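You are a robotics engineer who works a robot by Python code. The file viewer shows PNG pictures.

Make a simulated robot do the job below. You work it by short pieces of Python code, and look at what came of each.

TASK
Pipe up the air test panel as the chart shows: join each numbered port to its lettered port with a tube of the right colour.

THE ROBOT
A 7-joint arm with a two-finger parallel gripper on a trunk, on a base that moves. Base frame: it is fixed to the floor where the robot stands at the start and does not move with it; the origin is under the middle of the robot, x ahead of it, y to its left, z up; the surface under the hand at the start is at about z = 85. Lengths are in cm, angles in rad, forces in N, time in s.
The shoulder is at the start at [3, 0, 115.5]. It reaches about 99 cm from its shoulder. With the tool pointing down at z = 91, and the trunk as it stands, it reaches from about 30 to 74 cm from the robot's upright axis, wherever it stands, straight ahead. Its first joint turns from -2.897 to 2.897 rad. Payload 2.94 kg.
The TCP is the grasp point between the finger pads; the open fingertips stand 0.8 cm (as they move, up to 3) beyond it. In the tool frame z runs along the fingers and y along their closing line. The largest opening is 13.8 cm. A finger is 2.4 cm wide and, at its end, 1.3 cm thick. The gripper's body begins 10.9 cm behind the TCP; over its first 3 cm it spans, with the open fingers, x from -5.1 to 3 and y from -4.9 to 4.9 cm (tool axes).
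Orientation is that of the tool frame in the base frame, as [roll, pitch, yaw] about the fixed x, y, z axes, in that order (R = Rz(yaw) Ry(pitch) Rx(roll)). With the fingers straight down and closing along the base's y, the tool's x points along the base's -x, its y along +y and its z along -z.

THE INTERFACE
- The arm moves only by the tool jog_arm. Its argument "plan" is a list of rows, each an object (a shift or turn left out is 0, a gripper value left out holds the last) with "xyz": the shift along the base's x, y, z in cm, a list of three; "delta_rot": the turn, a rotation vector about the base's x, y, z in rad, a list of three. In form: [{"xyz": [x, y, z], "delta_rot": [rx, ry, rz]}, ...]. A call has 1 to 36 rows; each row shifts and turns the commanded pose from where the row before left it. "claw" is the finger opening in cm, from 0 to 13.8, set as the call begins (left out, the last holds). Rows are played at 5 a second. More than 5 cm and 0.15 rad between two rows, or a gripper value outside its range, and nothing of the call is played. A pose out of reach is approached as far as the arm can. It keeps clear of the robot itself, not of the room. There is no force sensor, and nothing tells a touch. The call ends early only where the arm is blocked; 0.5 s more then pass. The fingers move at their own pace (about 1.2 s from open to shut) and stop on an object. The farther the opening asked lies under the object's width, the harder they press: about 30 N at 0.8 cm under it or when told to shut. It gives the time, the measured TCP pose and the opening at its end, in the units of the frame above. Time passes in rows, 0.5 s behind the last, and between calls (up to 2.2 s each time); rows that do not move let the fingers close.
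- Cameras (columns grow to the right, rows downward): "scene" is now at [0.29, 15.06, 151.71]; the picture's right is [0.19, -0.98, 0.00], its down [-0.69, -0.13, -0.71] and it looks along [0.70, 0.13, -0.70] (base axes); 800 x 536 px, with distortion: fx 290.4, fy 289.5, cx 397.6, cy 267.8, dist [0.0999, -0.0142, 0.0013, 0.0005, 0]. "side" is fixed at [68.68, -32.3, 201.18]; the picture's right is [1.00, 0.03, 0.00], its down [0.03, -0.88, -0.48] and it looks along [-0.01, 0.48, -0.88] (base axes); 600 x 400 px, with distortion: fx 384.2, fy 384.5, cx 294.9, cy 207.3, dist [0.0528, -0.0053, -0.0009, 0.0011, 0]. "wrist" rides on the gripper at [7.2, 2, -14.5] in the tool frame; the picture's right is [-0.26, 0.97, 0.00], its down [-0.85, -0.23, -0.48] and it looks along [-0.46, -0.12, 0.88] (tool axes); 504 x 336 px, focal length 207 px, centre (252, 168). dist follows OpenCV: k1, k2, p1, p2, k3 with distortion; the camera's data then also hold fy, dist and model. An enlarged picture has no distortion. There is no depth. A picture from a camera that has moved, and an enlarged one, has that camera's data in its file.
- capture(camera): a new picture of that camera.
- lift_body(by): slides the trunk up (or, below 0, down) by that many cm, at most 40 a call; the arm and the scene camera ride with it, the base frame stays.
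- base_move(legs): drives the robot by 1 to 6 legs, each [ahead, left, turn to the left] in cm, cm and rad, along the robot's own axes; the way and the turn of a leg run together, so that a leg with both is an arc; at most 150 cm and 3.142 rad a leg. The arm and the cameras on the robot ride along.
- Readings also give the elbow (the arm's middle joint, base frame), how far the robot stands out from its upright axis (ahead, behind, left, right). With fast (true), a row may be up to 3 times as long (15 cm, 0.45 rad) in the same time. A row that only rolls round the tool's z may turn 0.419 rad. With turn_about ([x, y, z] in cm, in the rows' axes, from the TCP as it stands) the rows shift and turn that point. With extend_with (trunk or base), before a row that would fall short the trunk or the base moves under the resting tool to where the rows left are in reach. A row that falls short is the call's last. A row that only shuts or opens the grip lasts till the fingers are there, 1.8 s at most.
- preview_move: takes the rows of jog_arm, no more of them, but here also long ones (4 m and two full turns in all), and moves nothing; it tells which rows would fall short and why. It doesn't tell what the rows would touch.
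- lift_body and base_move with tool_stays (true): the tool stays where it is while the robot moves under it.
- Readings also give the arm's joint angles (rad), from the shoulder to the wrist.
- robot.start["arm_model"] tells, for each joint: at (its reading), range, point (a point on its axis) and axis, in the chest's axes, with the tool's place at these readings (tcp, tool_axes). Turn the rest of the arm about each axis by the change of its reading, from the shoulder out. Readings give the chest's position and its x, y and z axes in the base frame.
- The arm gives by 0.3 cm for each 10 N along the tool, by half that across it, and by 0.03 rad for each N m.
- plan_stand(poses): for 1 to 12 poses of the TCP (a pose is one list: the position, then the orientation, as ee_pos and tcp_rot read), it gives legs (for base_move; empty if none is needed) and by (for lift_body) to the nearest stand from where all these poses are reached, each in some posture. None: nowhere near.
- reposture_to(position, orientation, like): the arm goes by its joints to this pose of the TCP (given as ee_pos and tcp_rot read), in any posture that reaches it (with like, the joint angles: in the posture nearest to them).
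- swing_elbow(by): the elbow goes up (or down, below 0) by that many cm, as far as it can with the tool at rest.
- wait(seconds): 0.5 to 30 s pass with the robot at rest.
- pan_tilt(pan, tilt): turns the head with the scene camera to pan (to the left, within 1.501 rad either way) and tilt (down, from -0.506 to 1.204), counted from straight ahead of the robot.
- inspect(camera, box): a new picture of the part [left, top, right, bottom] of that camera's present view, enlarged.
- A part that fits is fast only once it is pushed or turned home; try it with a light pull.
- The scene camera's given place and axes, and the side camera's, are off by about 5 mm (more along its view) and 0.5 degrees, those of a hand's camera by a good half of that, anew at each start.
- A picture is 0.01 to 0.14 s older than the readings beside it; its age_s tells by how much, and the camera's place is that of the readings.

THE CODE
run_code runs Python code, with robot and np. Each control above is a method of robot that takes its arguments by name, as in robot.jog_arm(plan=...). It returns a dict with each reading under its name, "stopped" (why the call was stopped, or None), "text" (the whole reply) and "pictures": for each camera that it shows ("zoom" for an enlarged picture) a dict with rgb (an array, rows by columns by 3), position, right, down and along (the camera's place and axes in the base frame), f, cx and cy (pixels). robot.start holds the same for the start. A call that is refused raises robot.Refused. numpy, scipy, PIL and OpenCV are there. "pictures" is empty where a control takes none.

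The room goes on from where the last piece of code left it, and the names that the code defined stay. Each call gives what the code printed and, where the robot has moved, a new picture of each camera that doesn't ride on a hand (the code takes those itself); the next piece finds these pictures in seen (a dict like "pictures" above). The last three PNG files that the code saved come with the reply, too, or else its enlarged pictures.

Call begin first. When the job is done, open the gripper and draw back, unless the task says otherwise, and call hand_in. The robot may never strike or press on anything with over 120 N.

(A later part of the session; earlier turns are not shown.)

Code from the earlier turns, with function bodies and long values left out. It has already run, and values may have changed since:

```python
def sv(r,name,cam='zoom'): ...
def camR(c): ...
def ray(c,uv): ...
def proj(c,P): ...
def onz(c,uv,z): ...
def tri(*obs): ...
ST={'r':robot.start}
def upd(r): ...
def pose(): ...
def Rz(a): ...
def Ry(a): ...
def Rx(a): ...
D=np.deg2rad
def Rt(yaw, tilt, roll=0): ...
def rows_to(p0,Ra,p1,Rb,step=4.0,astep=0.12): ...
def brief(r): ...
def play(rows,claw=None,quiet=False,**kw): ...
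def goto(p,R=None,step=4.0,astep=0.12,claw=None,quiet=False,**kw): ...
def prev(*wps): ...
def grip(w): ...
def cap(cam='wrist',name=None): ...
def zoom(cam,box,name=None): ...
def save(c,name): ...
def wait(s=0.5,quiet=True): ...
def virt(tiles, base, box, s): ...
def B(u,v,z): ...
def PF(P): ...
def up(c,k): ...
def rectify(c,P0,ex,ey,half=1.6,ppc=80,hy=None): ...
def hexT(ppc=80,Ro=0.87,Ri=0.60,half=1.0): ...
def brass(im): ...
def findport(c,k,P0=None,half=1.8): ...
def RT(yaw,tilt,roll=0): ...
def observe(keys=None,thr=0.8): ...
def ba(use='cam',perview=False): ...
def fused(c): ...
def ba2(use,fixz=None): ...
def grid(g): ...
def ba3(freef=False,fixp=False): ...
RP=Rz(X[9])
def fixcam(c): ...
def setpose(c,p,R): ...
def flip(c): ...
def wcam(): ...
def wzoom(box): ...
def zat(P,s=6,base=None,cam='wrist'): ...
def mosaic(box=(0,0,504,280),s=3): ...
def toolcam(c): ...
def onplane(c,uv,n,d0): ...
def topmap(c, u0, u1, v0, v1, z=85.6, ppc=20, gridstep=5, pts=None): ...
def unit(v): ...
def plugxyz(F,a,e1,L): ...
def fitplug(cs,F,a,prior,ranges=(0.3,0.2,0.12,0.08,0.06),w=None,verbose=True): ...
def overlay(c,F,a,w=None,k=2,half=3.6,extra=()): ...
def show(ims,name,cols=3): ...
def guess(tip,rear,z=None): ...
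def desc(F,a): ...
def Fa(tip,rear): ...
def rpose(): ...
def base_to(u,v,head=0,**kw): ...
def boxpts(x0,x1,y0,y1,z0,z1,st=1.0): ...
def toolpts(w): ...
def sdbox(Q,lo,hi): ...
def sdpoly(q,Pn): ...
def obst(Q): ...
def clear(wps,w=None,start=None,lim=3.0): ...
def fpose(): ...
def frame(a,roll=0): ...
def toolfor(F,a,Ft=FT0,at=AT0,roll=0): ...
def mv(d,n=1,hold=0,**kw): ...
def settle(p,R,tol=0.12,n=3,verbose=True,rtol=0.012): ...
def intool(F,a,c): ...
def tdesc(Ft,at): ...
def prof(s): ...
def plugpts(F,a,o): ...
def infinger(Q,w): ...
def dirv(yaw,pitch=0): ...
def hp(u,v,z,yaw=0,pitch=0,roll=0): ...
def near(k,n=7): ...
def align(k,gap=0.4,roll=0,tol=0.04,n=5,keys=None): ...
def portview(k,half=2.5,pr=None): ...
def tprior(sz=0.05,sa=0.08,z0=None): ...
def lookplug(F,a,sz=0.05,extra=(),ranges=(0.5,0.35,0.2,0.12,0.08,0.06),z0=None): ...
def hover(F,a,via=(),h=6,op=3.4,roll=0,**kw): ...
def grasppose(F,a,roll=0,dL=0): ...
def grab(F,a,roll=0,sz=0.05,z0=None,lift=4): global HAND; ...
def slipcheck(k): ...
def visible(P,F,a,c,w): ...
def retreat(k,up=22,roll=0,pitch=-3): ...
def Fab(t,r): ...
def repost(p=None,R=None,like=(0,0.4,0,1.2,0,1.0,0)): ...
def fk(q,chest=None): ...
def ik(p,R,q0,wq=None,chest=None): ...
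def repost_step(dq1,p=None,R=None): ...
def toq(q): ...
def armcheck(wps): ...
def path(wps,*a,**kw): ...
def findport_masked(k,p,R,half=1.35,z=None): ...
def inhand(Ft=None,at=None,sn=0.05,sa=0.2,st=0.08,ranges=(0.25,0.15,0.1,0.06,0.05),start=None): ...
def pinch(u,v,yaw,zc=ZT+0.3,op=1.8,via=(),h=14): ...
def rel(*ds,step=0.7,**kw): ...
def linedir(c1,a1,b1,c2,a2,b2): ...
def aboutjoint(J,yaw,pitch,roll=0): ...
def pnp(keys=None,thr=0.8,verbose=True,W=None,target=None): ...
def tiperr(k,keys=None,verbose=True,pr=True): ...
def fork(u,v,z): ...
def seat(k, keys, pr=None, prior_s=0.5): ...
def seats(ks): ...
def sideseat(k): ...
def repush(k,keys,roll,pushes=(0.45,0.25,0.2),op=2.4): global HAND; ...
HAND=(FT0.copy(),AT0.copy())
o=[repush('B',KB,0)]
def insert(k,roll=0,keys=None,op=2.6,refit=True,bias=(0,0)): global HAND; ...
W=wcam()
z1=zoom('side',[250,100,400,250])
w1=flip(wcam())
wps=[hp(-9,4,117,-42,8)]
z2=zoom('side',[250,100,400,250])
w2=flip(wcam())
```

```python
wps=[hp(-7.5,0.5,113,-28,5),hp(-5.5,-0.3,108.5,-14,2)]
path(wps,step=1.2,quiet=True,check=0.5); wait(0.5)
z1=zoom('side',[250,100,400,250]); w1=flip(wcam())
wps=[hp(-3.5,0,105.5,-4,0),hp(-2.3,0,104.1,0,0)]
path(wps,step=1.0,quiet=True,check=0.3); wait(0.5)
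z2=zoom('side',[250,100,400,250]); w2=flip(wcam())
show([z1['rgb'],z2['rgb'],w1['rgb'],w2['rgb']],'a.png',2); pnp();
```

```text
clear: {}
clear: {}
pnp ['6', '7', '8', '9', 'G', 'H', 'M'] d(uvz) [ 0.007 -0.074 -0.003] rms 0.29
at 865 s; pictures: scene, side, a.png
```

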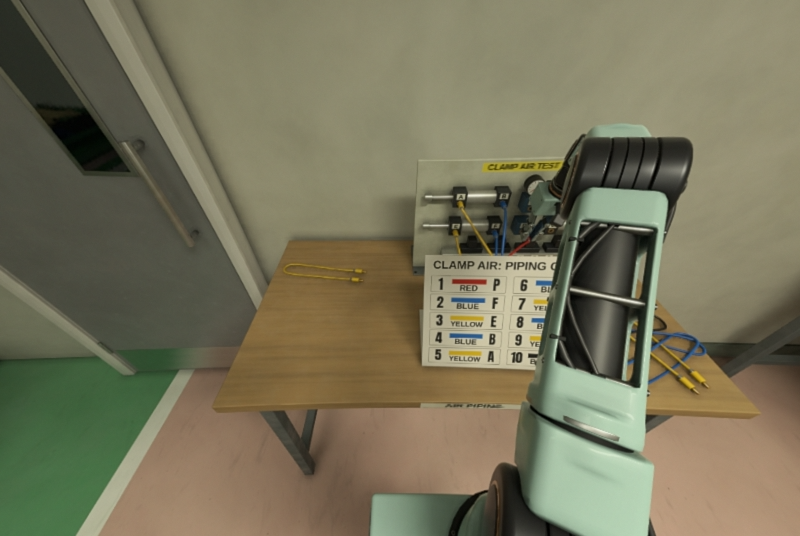

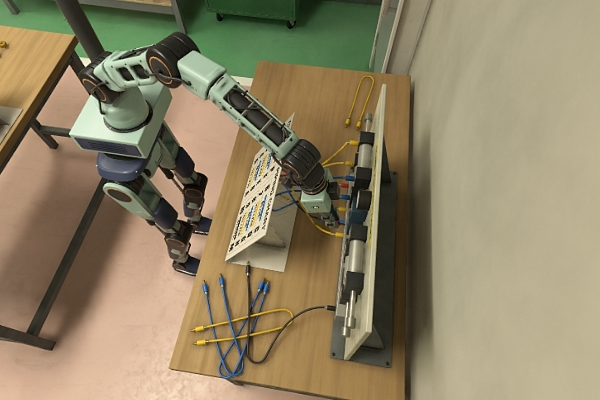

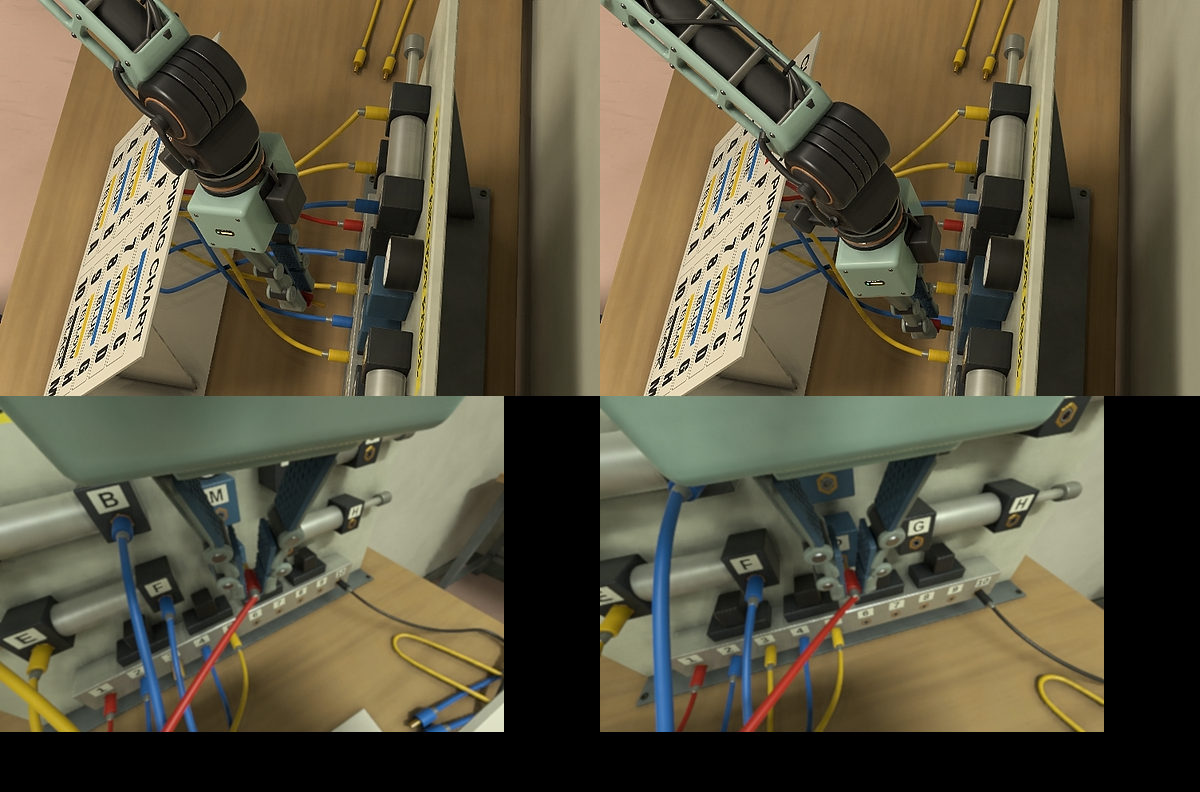

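```python
insert('P',0,keys=['6','7','8','9','G','H','M'],op=2.5)
```

```text
fit n 51 med err 0.006 out 0 sd [0.028 0.01  0.053 0.006 0.007]
Ft [-1.19  0.01  3.12] tilt 18.7 yaw -0.2 tip [-2.51  0.    3.57]
  tip [-0.35  0.01  0.05] y0.2 p0.5 n 8 tries 1 port seen at [ 0.    0.02 -0.  ] 0.97
  tip [-0.17  0.01 -0.04] y0.1 p0.4 n 8   lag 0.12
  tip [-0.15 -0.01 -0.06] y0.2 p-0.2 n 8   lag 0.40
  tip [-0.13 -0.05  0.04] y0.3 p-0.6 n 8   lag 0.68
slip -0.027984062975567964
Traceback (most recent call last):
  File "code111", line 1, in <module>
    insert('P',0,keys=['6','7','8','9','G','H','M'],op=2.5)
    ~~~~~~^^^^^^^^^^^^^^^^^^^^^^^^^^^^^^^^^^^^^^^^^^^^^^^^^
  File "code99", line 20, in insert
    if e[0]+sl<0.22 or abs(sl)>0.14: print('slip',sl); mv((-0.4-cmd,0,0),2,1); show(o,'a.png'); raise RuntimeError('did not enter')
                                                                                                ^^^^^^^^^^^^^^^^^^^^^^^^^^^^^^^^^^^
RuntimeError: did not enter
at 868 s; pictures: scene, side, a.png
```

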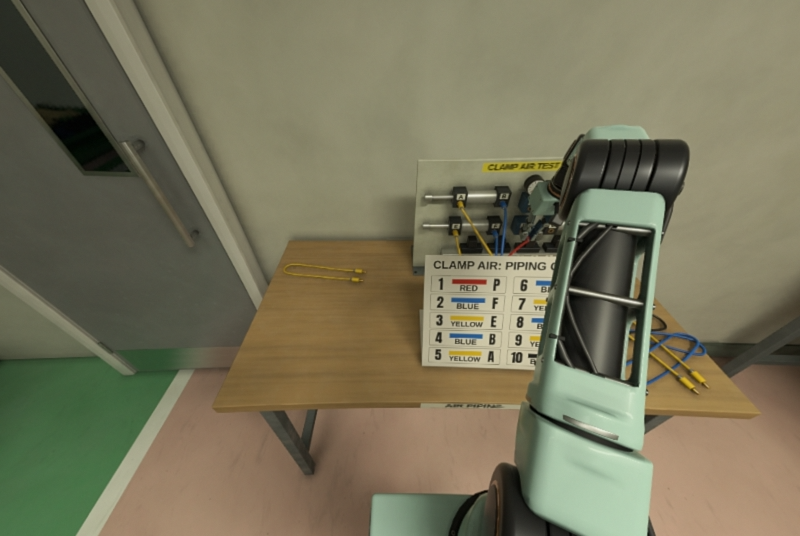

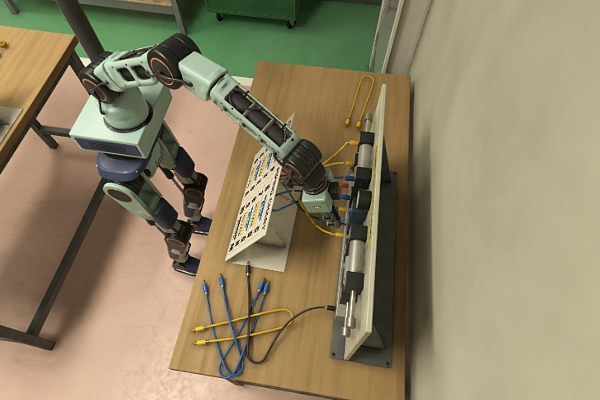

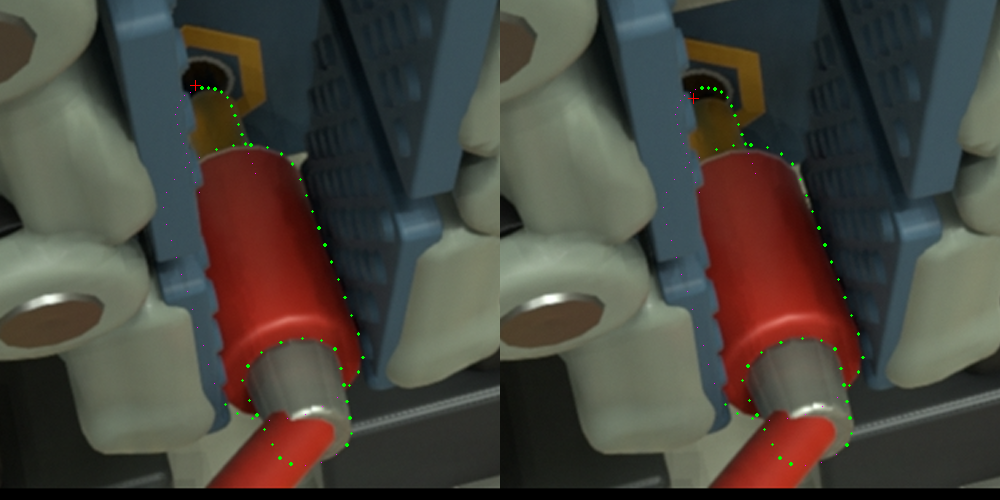

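```python
for sn in (0.05,0.3):
    Ft,at,z=inhand(*ST['prior'],sn=sn,sa=0.4,start=HAND)
e,p,R=tiperr('P',['6','7','8','9','G','H','M'])
s=zat(B(-1,0,104),12,cam='side'); s2=zat(B(-1,0,104),10,cam='scene')
show([overlay(z,Ft,at,half=2.5),s['rgb'],portview('P',pr=(p,R))],'a.png')
```

```text
fit n 51 med err 0.008 out 1 sd [0.029 0.011 0.055 0.006 0.007]
Ft [-1.15  0.01  3.17] tilt 20.7 yaw -0.2 tip [-2.46  0.    3.66]
fit n 51 med err 0.007 out 0 sd [0.057 0.017 0.118 0.007 0.008]
Ft [-1.27 -0.03  3.45] tilt 20.2 yaw -0.1 tip [-2.59 -0.04  3.93]
pnp ['6', '7', '8', '9', 'G', 'H', 'M', 'P'] d(uvz) [ 0.07  -0.075  0.132] rms 0.42
  tip [-0.45 -0.16  0.07] y0.2 p0.5 n 8def fitplug(cs,F,a,prior,ranges=(0.3,0.2,0.12,0.08,0.06),w=None,verbose=True):
    F=np.array(F,float); a=unit(a)
    ims=[cv2.GaussianBlur(np.sqrt(c['rgb'].astype(np.float32)),(0,0),0.8) for c in cs]
    for rg in ranges:
        data=[]
        for c,im in zip(cs,ims):
            L,e1=plugpts(F,a,c['position']); P,T=plugxyz(F,a,e1,L); ok=visible(P,F,a,c,w if c.get('w') is None else c['w'])
            L=L[ok]; P=P[ok]; T=T[ok]
            if len(L)<2: continue
            uv=proj(c,P); tg=proj(c,P+0.01*T)-uv; tg/=np.linalg.norm(tg,axis=1)[:,None]; n=np.c_[-tg[:,1],tg[:,0]]
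            ppc=c['f']/((F-c['position'])@c['along']); ts=np.arange(-rg*ppc,rg*ppc+0.01,0.25); g=0
            for off in (-1.5,0,1.5):
                q=uv[:,None]+ts[None,:,None]*n[:,None]+off*tg[:,None]
at 868 s; pictures: a.png
```

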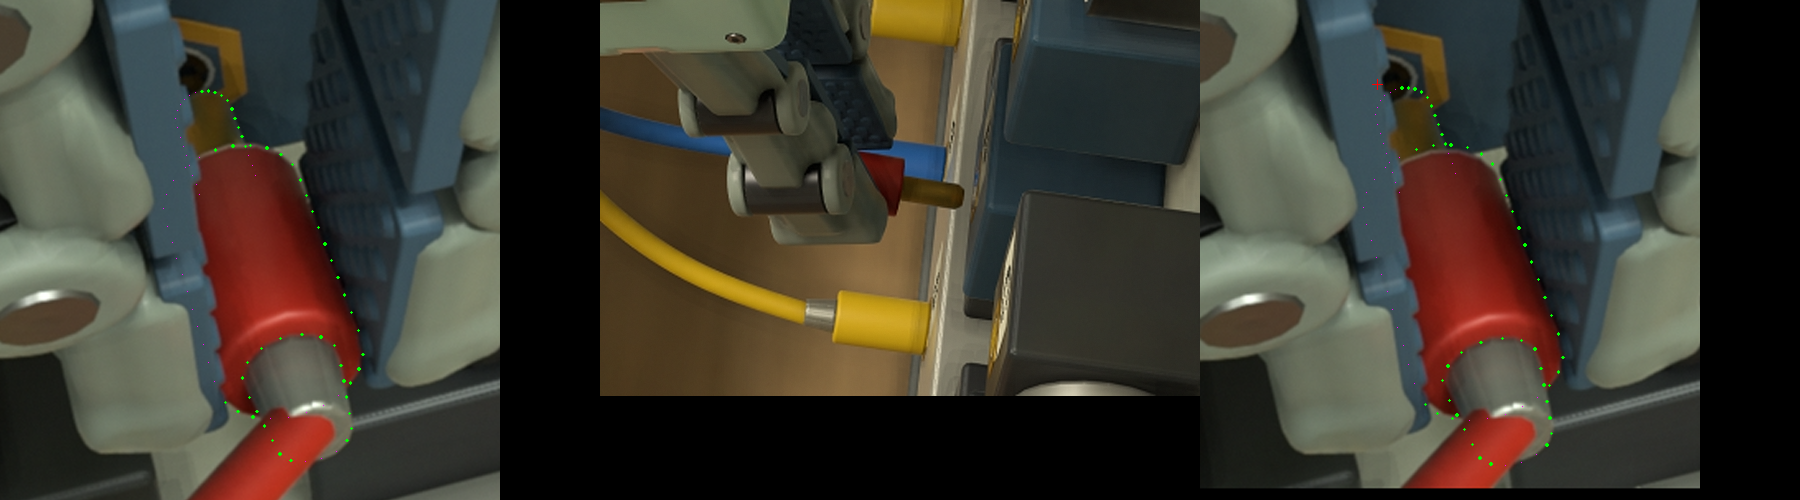

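```python
at=np.array([-np.cos(D(20.4)),-0.002,np.sin(D(20.4))]); HAND=(np.array([-1.26,-0.015,3.41]),unit(at)); ST['prior']=HAND
mv((-0.3,0,0),1,1)
insert('P',0,keys=['6','7','8','9','G','H','M'],op=2.5,refit=False)
```

```text
  tip [-0.26 -0.01  0.05] y0.3 p-0.3 n 8 tries 6 port seen at [ 0.    0.01 -0.  ] 0.98
  tip [-0.01 -0.01  0.03] y0.2 p-0.3 n 8   lag 0.05
  tip [0.28 0.01 0.02] y0.3 p-0.3 n 7   lag 0.05
  tip [ 0.86 -0.   -0.1 ] y0.3 p-0.6 n 7   lag 0.24 slip 0.04
  tip [ 1.01  0.   -0.08] y0.3 p-1.1 n 7   lag 0.54 slip 0.03
  tip [ 1.31 -0.   -0.09] y0.3 p-1.1 n 7   lag 0.59 slip 0.04
  tip [ 1.51 -0.01 -0.11] y0.2 p-1.4 n 7   lag 0.64 slip 0.05
  tip [ 1.5  -0.01 -0.11] y0.2 p-1.4 n 7   lag 0.77 slip 0.06
  tip [ 1.49  0.   -0.05] y0.2 p-0.3 n 7   pull test: moved -0.02
seat P F [  0.21  -0.01 104.  ] yaw 1.1 pitch 3.2
PLUGGED ['1', '10', '2', '3', '4', '5', 'A', 'B', 'E', 'F', 'P']
at 879 s; pictures: scene, side, a.png
```

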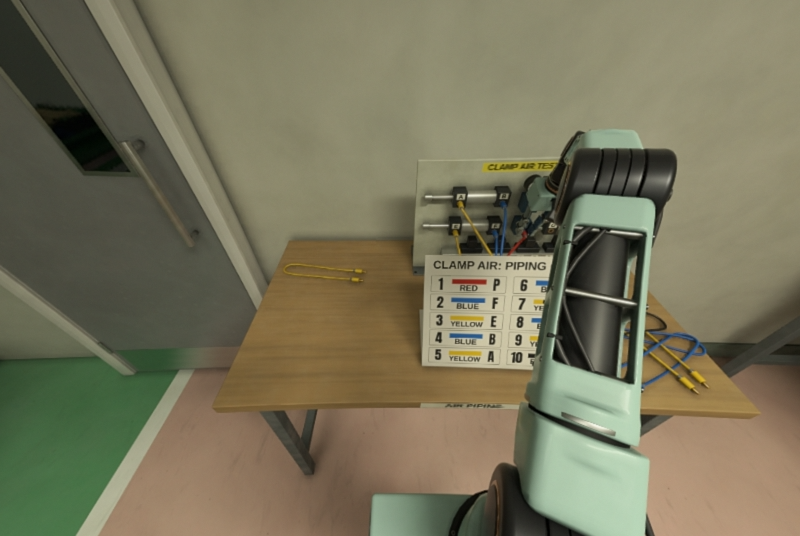

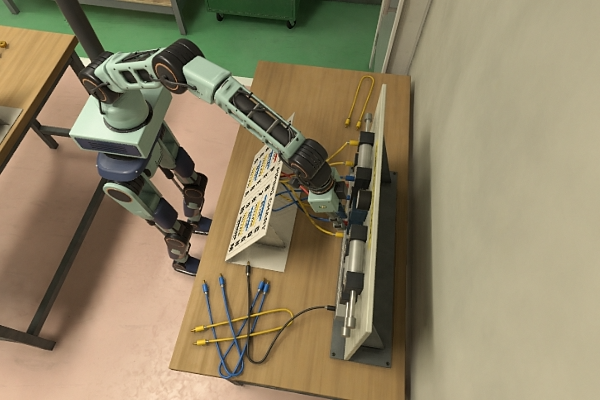

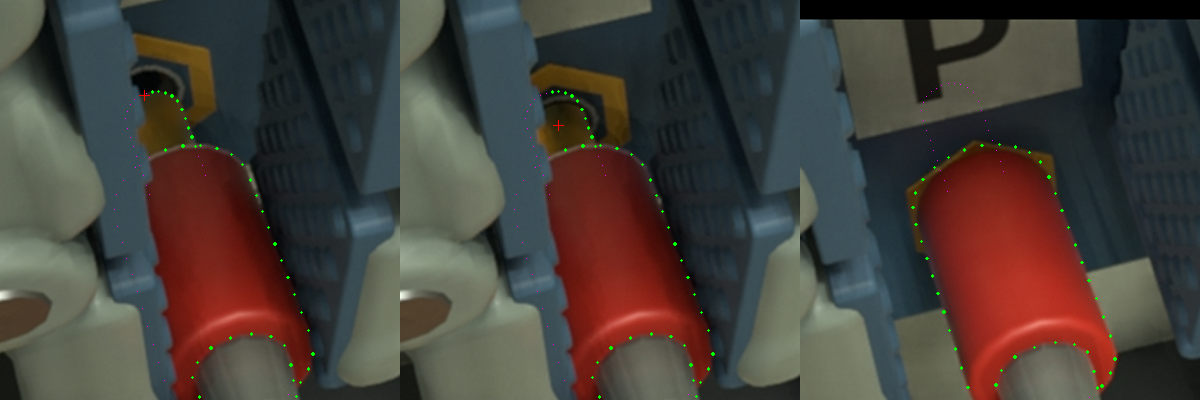

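```python
retreat('P',up=16)
path([(B(-10,-4,128),RT(0,15))],quiet=True,check=0.5); wait(0.5)
save(mosaic((0,0,504,336),2),'a.png'); zoom('side',[250,100,400,250],'b.png');
```

```text
clear: {'tip-panel': (1.39, 0)}
clear: {}
at 883 s; pictures: scene, side, a.png, b.png
```

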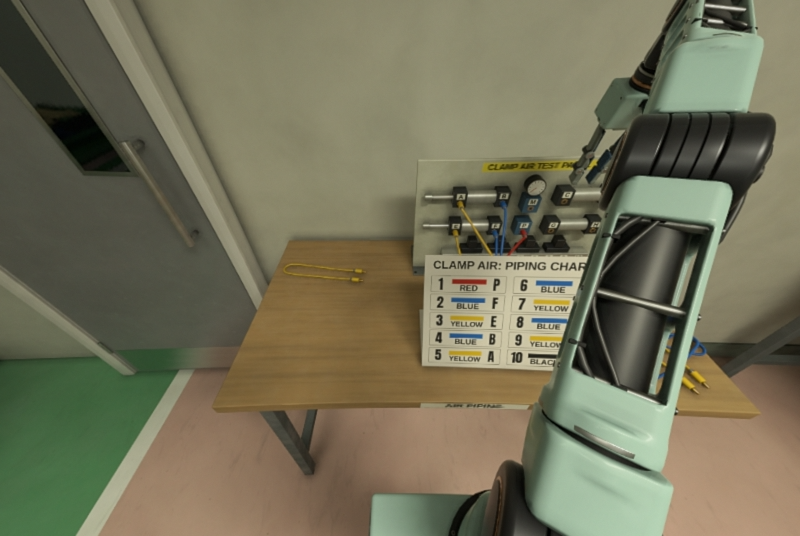

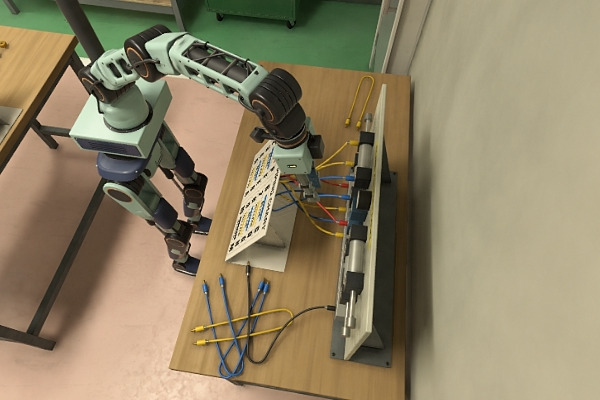

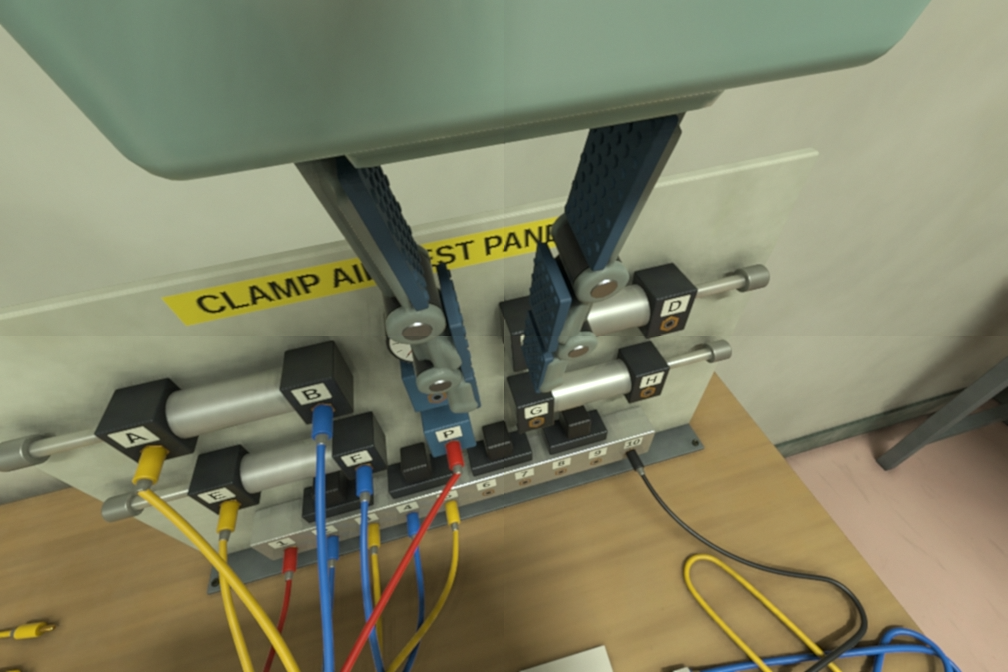

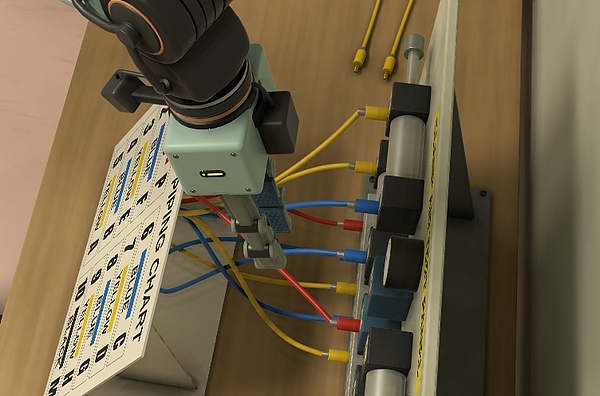

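```python
path([(B(-16,12,130),RT(0,15))],quiet=True,check=0.5)
base_to(-76,-8)
path([(B(-20,-24,122),RT(0,5)),(B(-20,-27,112),RT(0,0))],quiet=True,check=0.5,claw=13.8); wait(1)
M=mosaic((0,0,504,336),3); topmap(M,-46,-2,-46,-4,z=85.4,ppc=22).save('a.png')
S=zoom('side',[160,245,340,400]); topmap(S,-46,-2,-46,-4,z=85.4,ppc=22).save('b.png')
```

```text
clear: {}
t 888.5 p [61.59, -3.82, 130.16] rot [3.14, 0.26, 3.017] g 2.49 q [0.131, 0.368, -0.201, 1.257, 0.159, 1.281, -0.344] el [23.47, 12.1, 154.53]  
base at [-76.066  -8.012] -0.42624909422822466
clear: {}
at 892 s; pictures: scene, side, a.png, b.png
```

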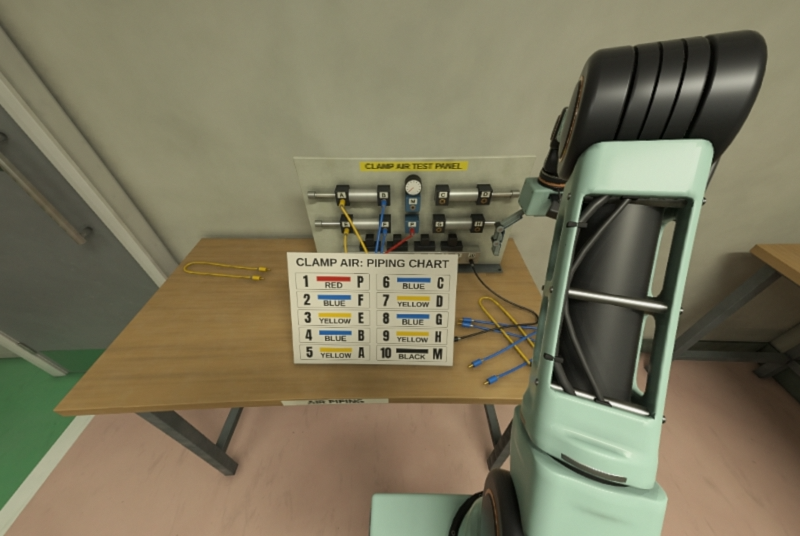

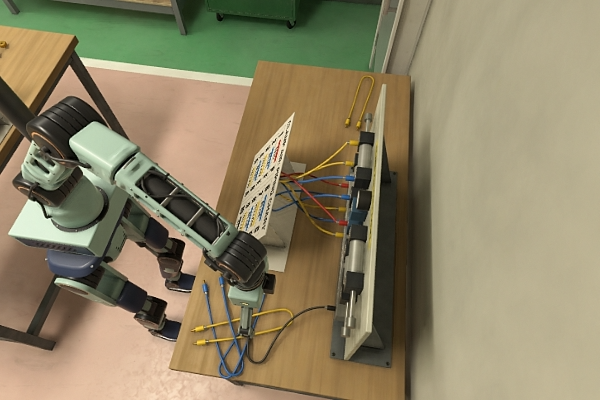

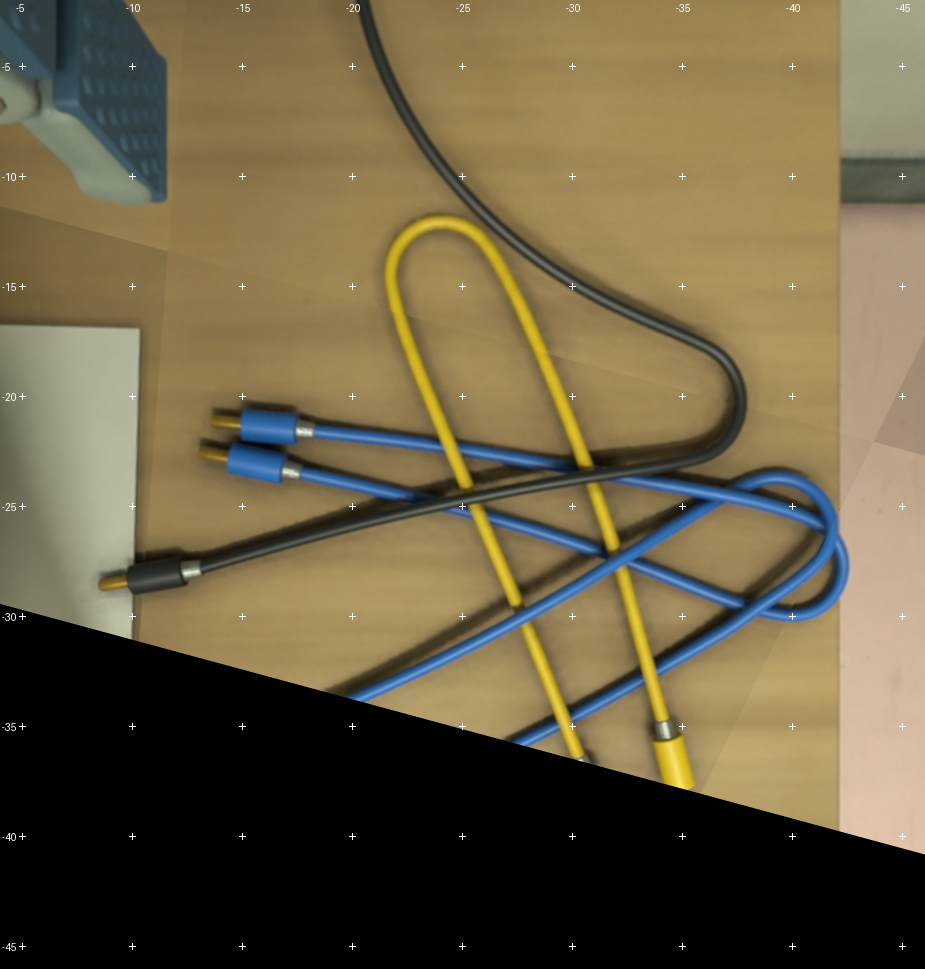

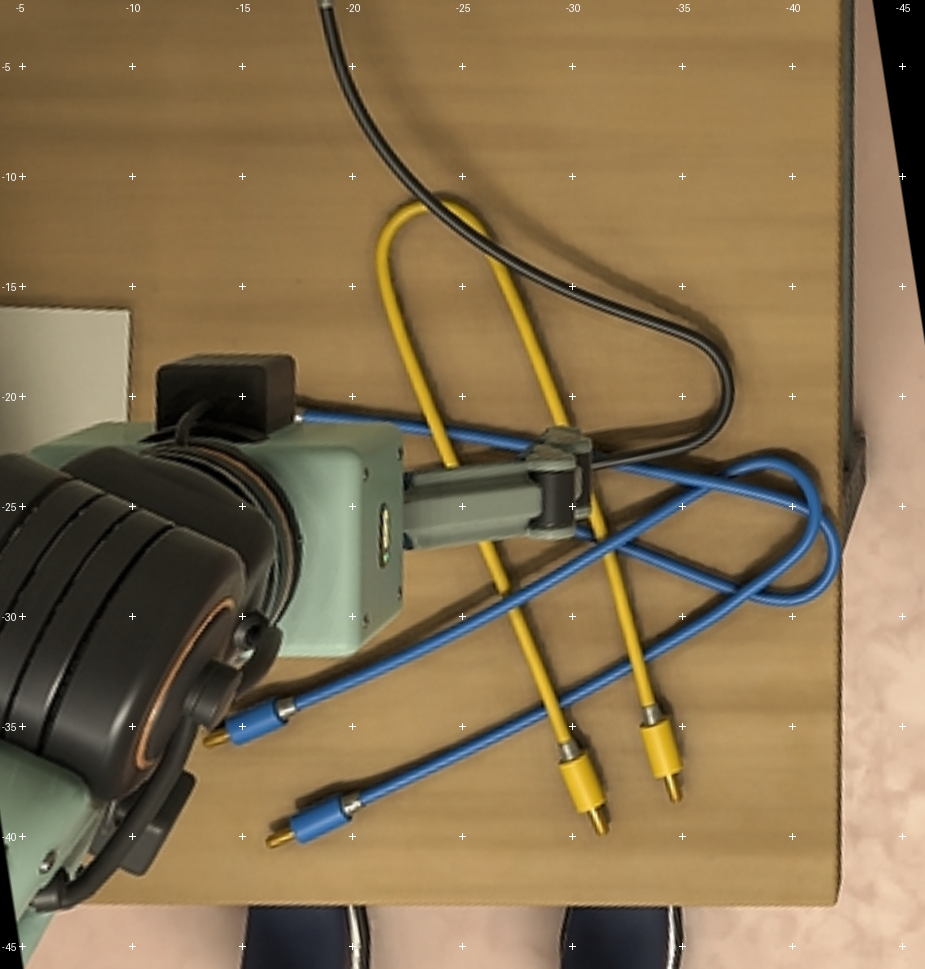

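```python
z=zat(B(-26,-38,85.6),6); topmap(z,-32,-19,-44,-30,z=85.6,ppc=45,gridstep=2).save('b.png')
F,a=Fa((-41.0,-16.7),(-39.1,-20.9))
p,R=toolfor(F,a); print(armcheck([(p+[0,0,16],R),(p,R)]), ik(p,R,np.array(ST['r']['joint angles'])))
F,a,z=hover(F,a,via=[(B(-28,-26,114),RT(55,10))],op=3.2)
show([overlay(z,F,a),flip(wcam())['rgb']],'a.png'); print(ST['r']['joint angles'])
```

```text
(np.float64(0.4003656100529412), 9) (array([ 0.324,  0.785, -0.201,  2.021,  0.552,  0.714, -2.978]), np.float64(3.187880761115999e-05))
clear: {}
fit n 79 med err 0.008 out 1 sd [0.007 0.031 0.041 0.005 0.006]
   F [-40.17 -18.15  85.76] yaw 115.9 pitch 1.0
[0.658, 0.628, 0.18, 2.051, 0.15, 0.756, -2.628]
at 897 s; pictures: scene, side, b.png, a.png
```

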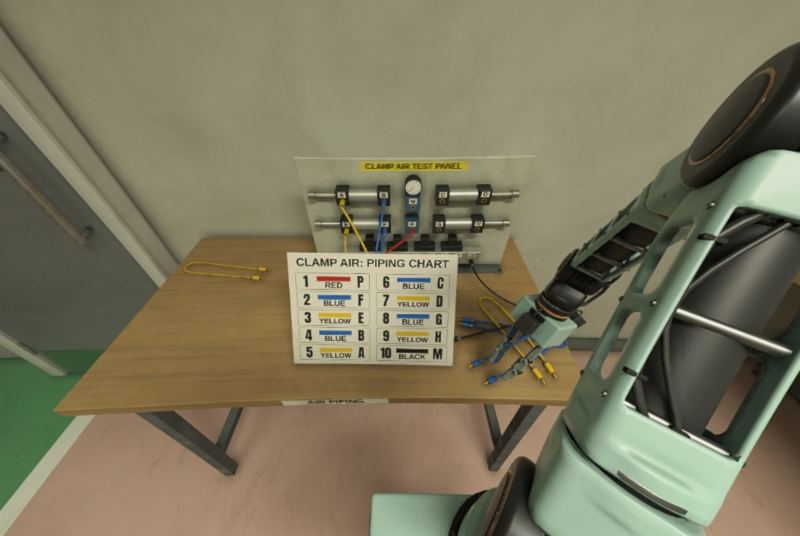

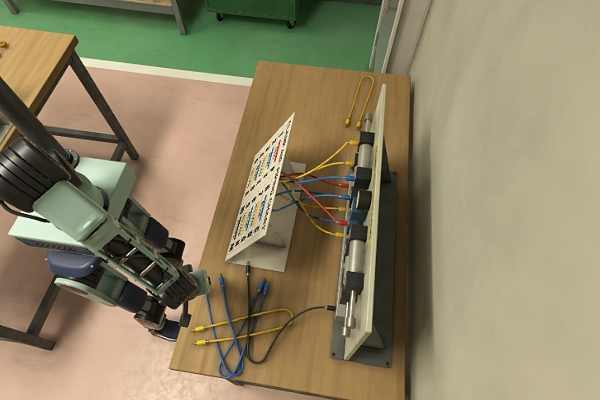

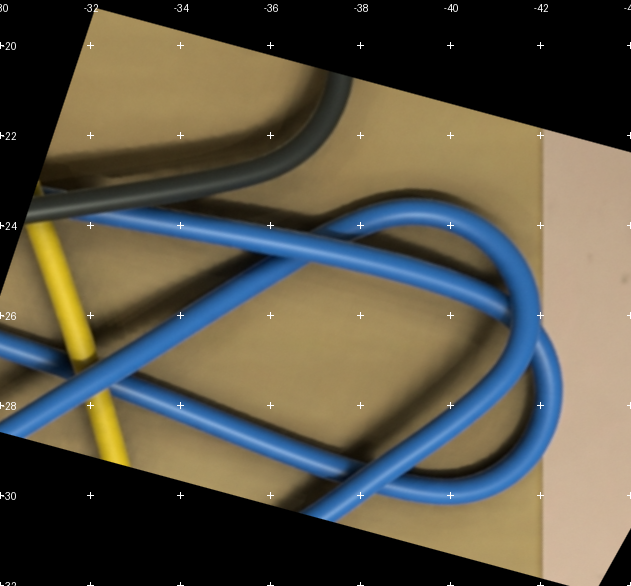

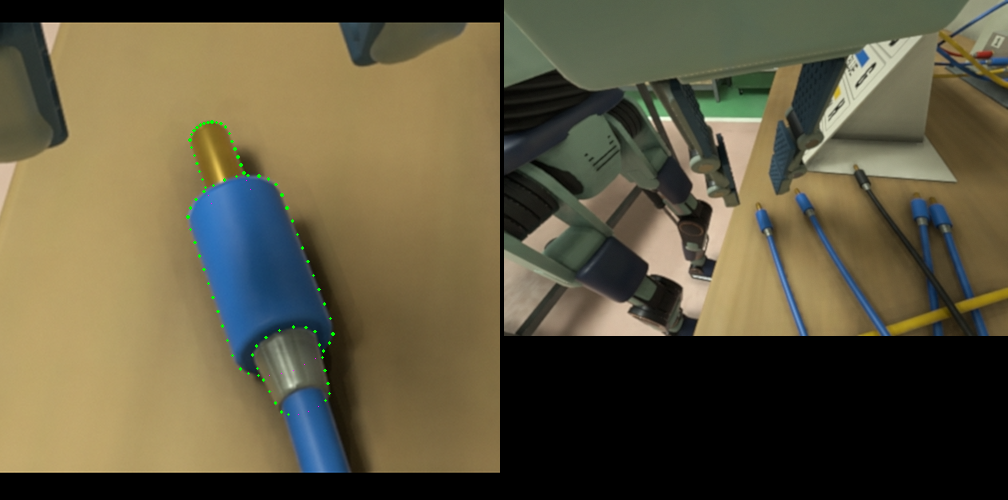

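```python
p0,R0=pose()
pp,Rp=pinch(-14.5,-21.9,3,via=[(p0+[0,0,12],R0),(B(-28,-26,112),RT(55,10))])
z=zat(B(-14.5,-22,85.4),4); I=topmap(z,-20,-9,-29,-16,z=85.35,ppc=45,gridstep=2); show([np.array(I),z['rgb']],'a.png'); print(PF(fpose()[0]))
```

```text
clear: {}
[-14.573 -21.898  90.582]
at 905 s; pictures: scene, side, a.png
```

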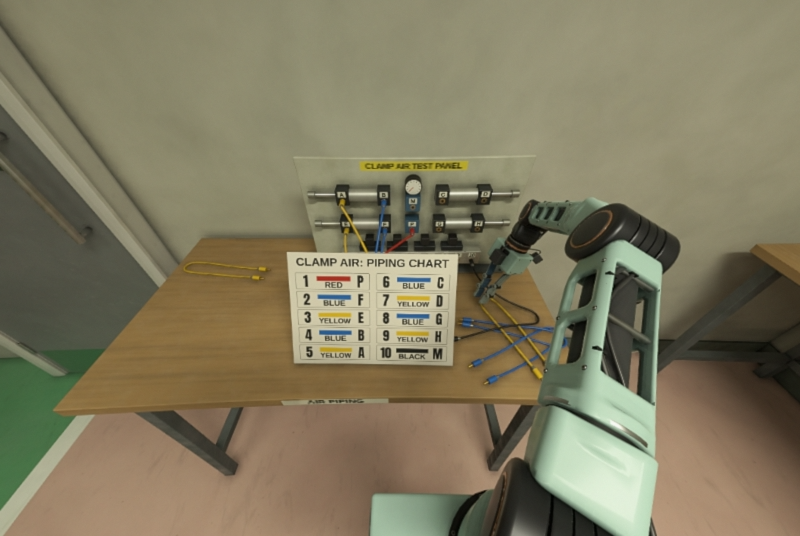

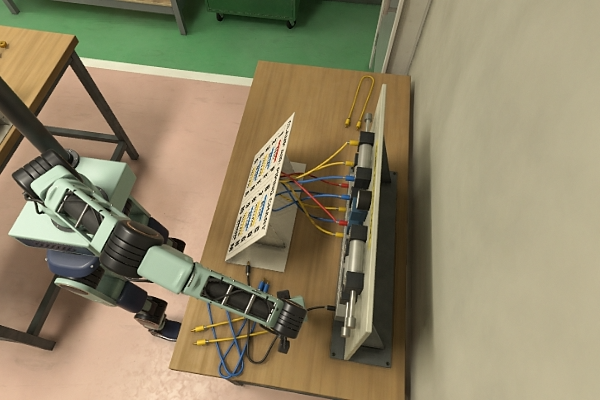

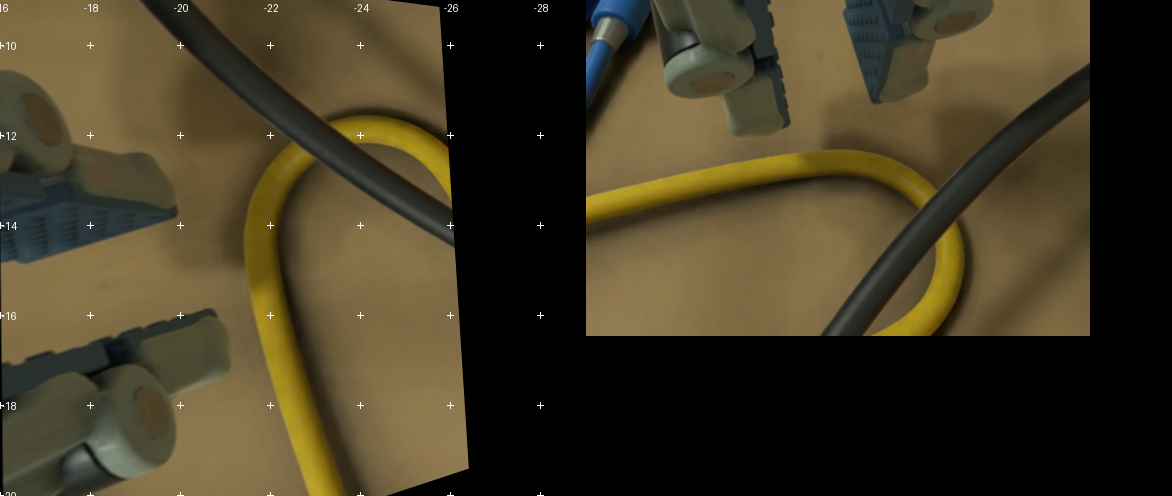

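```python
p,R=pose(); print(PF(p), (RP.T@R).round(2)); print((RP.T@Rp).round(2)); print((RP.T@RT(3,0)).round(2)); print(ST['r']['joint angles']); print(ST['r']['text'][:600])
```

```text
[-14.538 -21.966  90.58 ] [[ 0.33 -0.94 -0.12]
 [-0.88 -0.35  0.33]
 [-0.35 -0.   -0.94]]
[[ 0.33 -0.94 -0.12]
 [-0.88 -0.35  0.32]
 [-0.34 -0.01 -0.94]]
[[ 0.33 -0.94 -0.12]
 [-0.88 -0.35  0.32]
 [-0.34 -0.01 -0.94]]
[0.559, 1.237, 0.478, 0.967, -0.188, 1.223, -2.182]
time_s: 904.6
ee_pos: [64.1, -4.06, 90.58]
tcp_rot: [-3.139, 0.354, -1.338]
grip_width: 1.83
joint angles: [0.559, 1.237, 0.478, 0.967, -0.188, 1.223, -2.182]
elbow: [35.48, -4.27, 131.09]
joints allow a turn about the tool's z of: [5.585, -1.047]
trunk travel left (down, up): [-44.3, 1.1]
robot x, y, heading: [4.63, 17.4, -0.135]
stands out: [69.6, 28.3, 28.3, 28.3]
chest position: [4.72, 17.19, 122.32]
chest axes: [[0.9915, -0.1301, 0.0], [0.1301, 0.9915, 0.0], [0.0, 0.0, 1.0]]
head pan, tilt: [0.0, 0.75]
at 905 s; pictures: none, as the robot has not moved
```

```python
R0=np.diag([-1.,1,-1])
import types,dis
def gl(code):
    s={i.argval for i in dis.get_instructions(code) if i.opname=='LOAD_GLOBAL'}
    for c in code.co_consts:
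        if isinstance(c,types.CodeType): s|=gl(c)
    return s
G=globals(); use={}
for n,f in list(G.items()):
    if isinstance(f,types.FunctionType):
        for g in gl(f.__code__):
            if g in G and not callable(G[g]) and not isinstance(G[g],types.ModuleType): use.setdefault(g,[]).append(n)
print(use); print((RP.T@RT(3,0)).round(2))
```

```text
{'ST': ['upd', 'pose', 'observe', 'rpose', 'clear', 'lookplug', 'grasppose', 'grab', 'insert', 'fk', 'repost_step', 'armcheck', 'seat', 'repush'], 'R0': ['Rt'], 'robot': ['play', 'prev', 'cap', 'zoom', 'wait', 'base_to', 'repost', '_path'], 'RP': ['B', 'PF', 'findport', 'topmap', 'desc', 'pnp', 'settle', 'mv', 'dirv', 'tiperr', 'findport_masked', 'rel', 'linedir', 'seat', 'sideseat'], 'OP': ['B', 'PF'], 'PN': ['findport', 'observe', 'ba', 'ba2', 'pnp', 'obst', 'near', 'tiperr', 'align', 'portview', 'retreat', 'insert', 'findport_masked', 'seat', 'repush', 'sideseat'], 'YAW': ['RT', 'base_to'], 'OBS': ['observe', 'ba', 'ba2', 'ba3'], 'keys': ['ba'], 'Cn': ['fused', 'ba2', 'ba3'], 'cn': ['fused', 'ba2', 'ba3'], 'cc': ['setpose', 'pnp'], 'CC': ['setpose', 'pnp'], 'RS': ['prof', 'plugpts'], 'RHO': ['prof', 'plugpts'], 'ZT': ['tprior', 'guess', 'Fa', 'obst', 'grasppose'], 'HAND': ['pnp', 'hp', 'tiperr', 'portview', 'slipcheck', 'insert', 'findport_masked', 'aboutjoint'], 'PLUGGED': ['pnp', 'obst', 'near', 'insert'], 'CH': ['obst'], 'AT0': ['inhand', 'repush'], 'FT0': ['inhand', 'grab', 'repush'], 'AM': ['fk', 'ik'], 'Rk': ['fork', 'fn']}
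[[-1.   -0.05  0.  ]
 [-0.05  1.    0.  ]
 [ 0.    0.   -1.  ]]
at 905 s; pictures: none, as the robot has not moved
```

```python
pa,Ra_=pose()
pp,Rp=pinch(-14.7,-21.8,5,via=[(pa+[0,0,10],Ra_)],h=12)
z=zat(B(-14.5,-22,85.4),4); I=topmap(z,-20,-9,-29,-16,z=85.35,ppc=45,gridstep=2); show([np.array(I),z['rgb']],'a.png'); print(PF(fpose()[0]))
```

```text
clear: {}
[-14.608 -21.806  90.649]
at 910 s; pictures: scene, side, a.png
```

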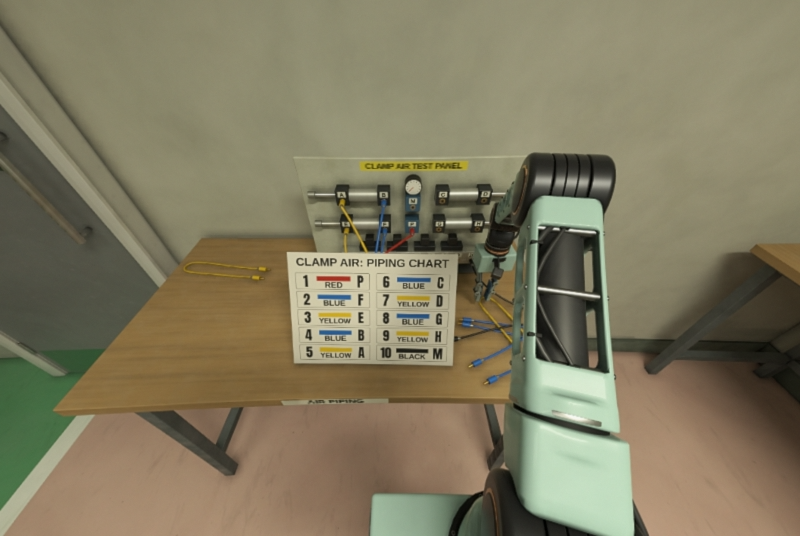

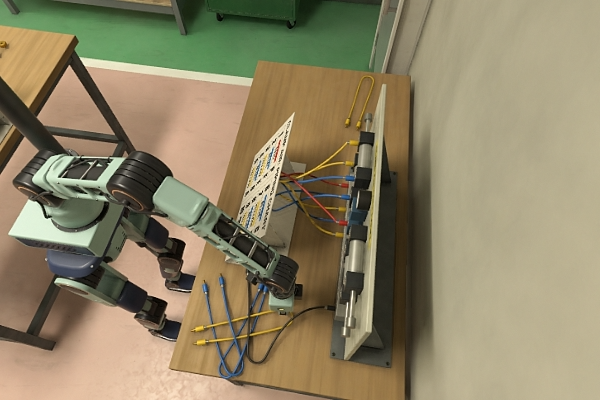

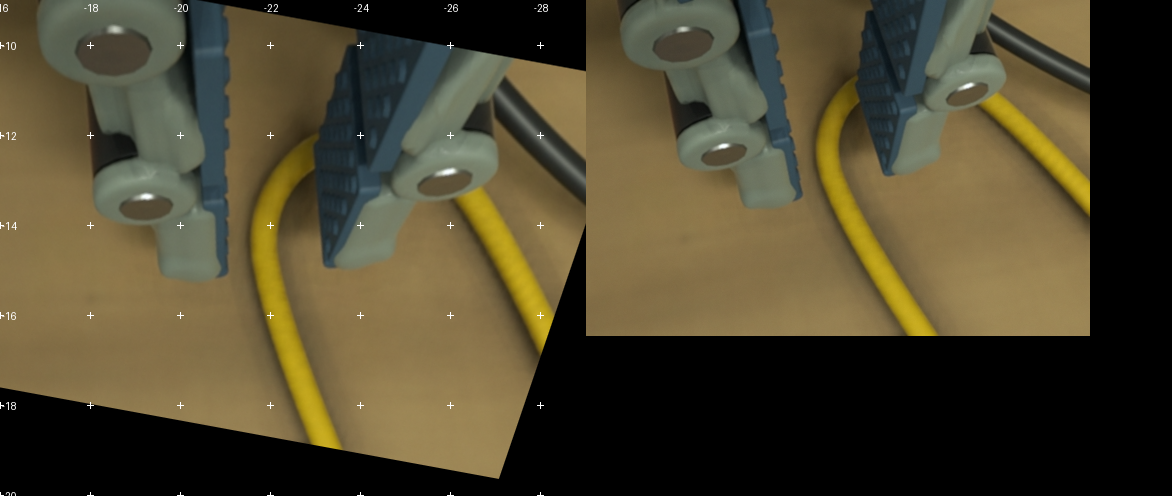

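```python
path([(pp+RP@[-0.2,0,0.1],Rp)],step=0.7,quiet=True,check=None); settle(pp+RP@[-0.2,0,0],Rp,tol=0.1,verbose=False)
r=play([{'xyz':[0,0,0]}],claw=0,quiet=True); print(r['grip_width'])
rel((0,1,1),(0,3,1.5),(0.5,0,5),step=0.8,check=None); wait(0.3)
o=[zoom('side',[160,245,340,400])['rgb'],flip(wcam())['rgb']]
rel((0,-1,6),step=1,check=0.5); wait(0.3)
o+=[zoom('side',[160,245,340,400])['rgb'],flip(wcam())['rgb']]; show(o,'a.png',2)
```

```text
0.54
Traceback (most recent call last):
  File "code121", line 3, in <module>
    rel((0,1,1),(0,3,1.5),(0.5,0,5),step=0.8,check=None); wait(0.3)
                                                          ~~~~^^^^^
  File "code5", line 7, in wait
    r=upd(robot.wait(seconds=s))
          ~~~~~~~~~~^^^^^^^^^^^
Refused: 0.3 is not a number from 0.5 to 30
at 916 s; pictures: scene, side
```

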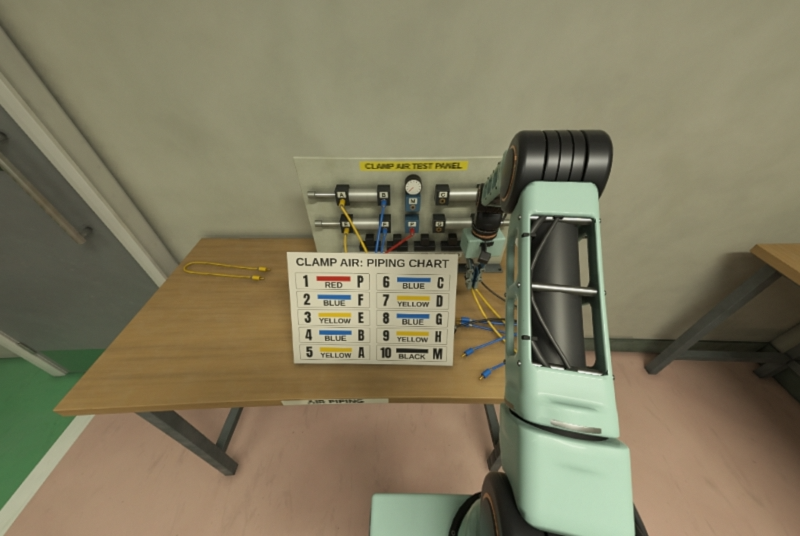

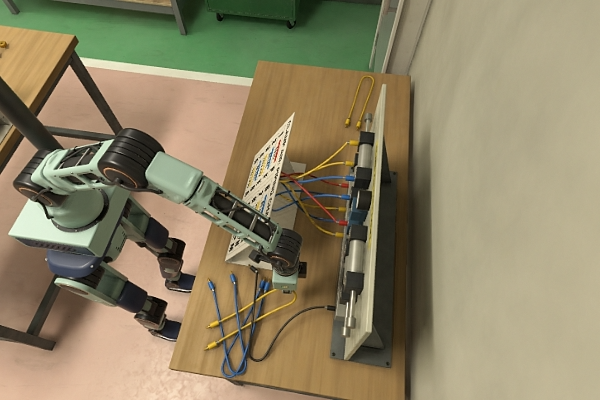

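```python
BR=[170,240,350,400]
def look2(name='a.png',box=None):
    show([zoom('side',box or BR)['rgb'],mosaic((0,112,504,336),2)['rgb'][:, 200:1000] if False else flip(wcam())['rgb']],name,2)
S=zoom('side',[190,250,310,390],'a.png'); save(mosaic((0,0,504,336),2),'b.png')
```

```text
at 916 s; pictures: a.png, b.png
```

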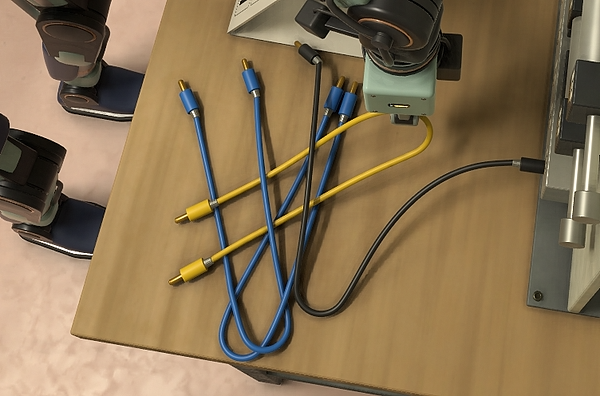

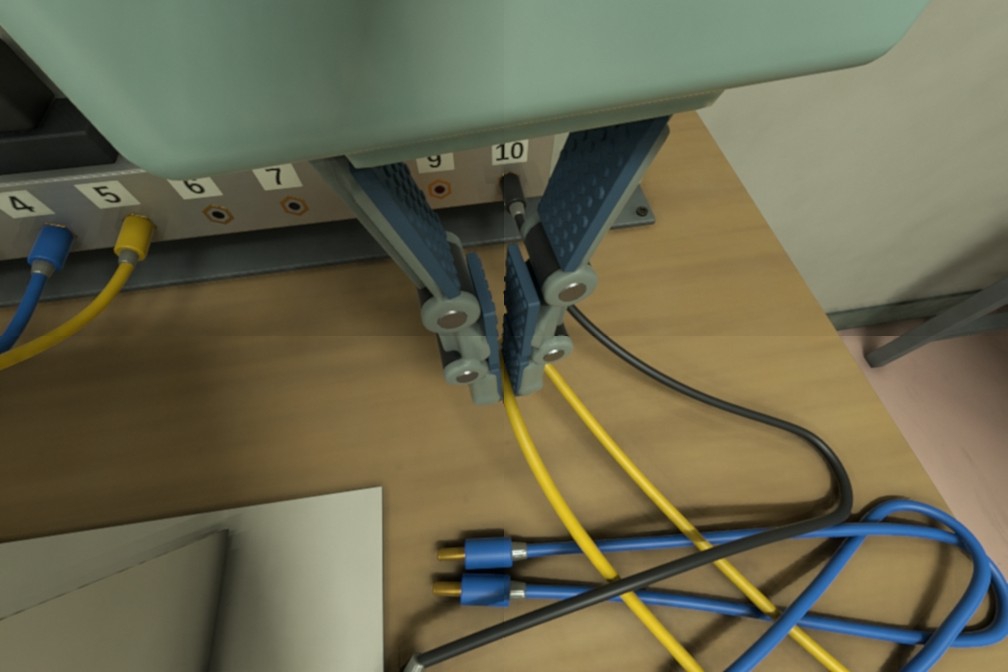

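```python
BR=[190,250,310,390]; o=[]
rel((-1,-1.5,6),step=1,check=0.5); o.append(zoom('side',BR)['rgb'])
rel((-1,-0.5,5),step=1,check=0.5); o.append(zoom('side',BR)['rgb'])
rel((0,0,4),step=1,check=0.5); o.append(zoom('side',BR)['rgb']); o.append(flip(wcam())['rgb']); show(o,'a.png',2); print(PF(pose()[0]))
```

```text
clear: {}
clear: {}
clear: {}
[-16.511 -19.943 110.84 ]
at 922 s; pictures: scene, side, a.png
```

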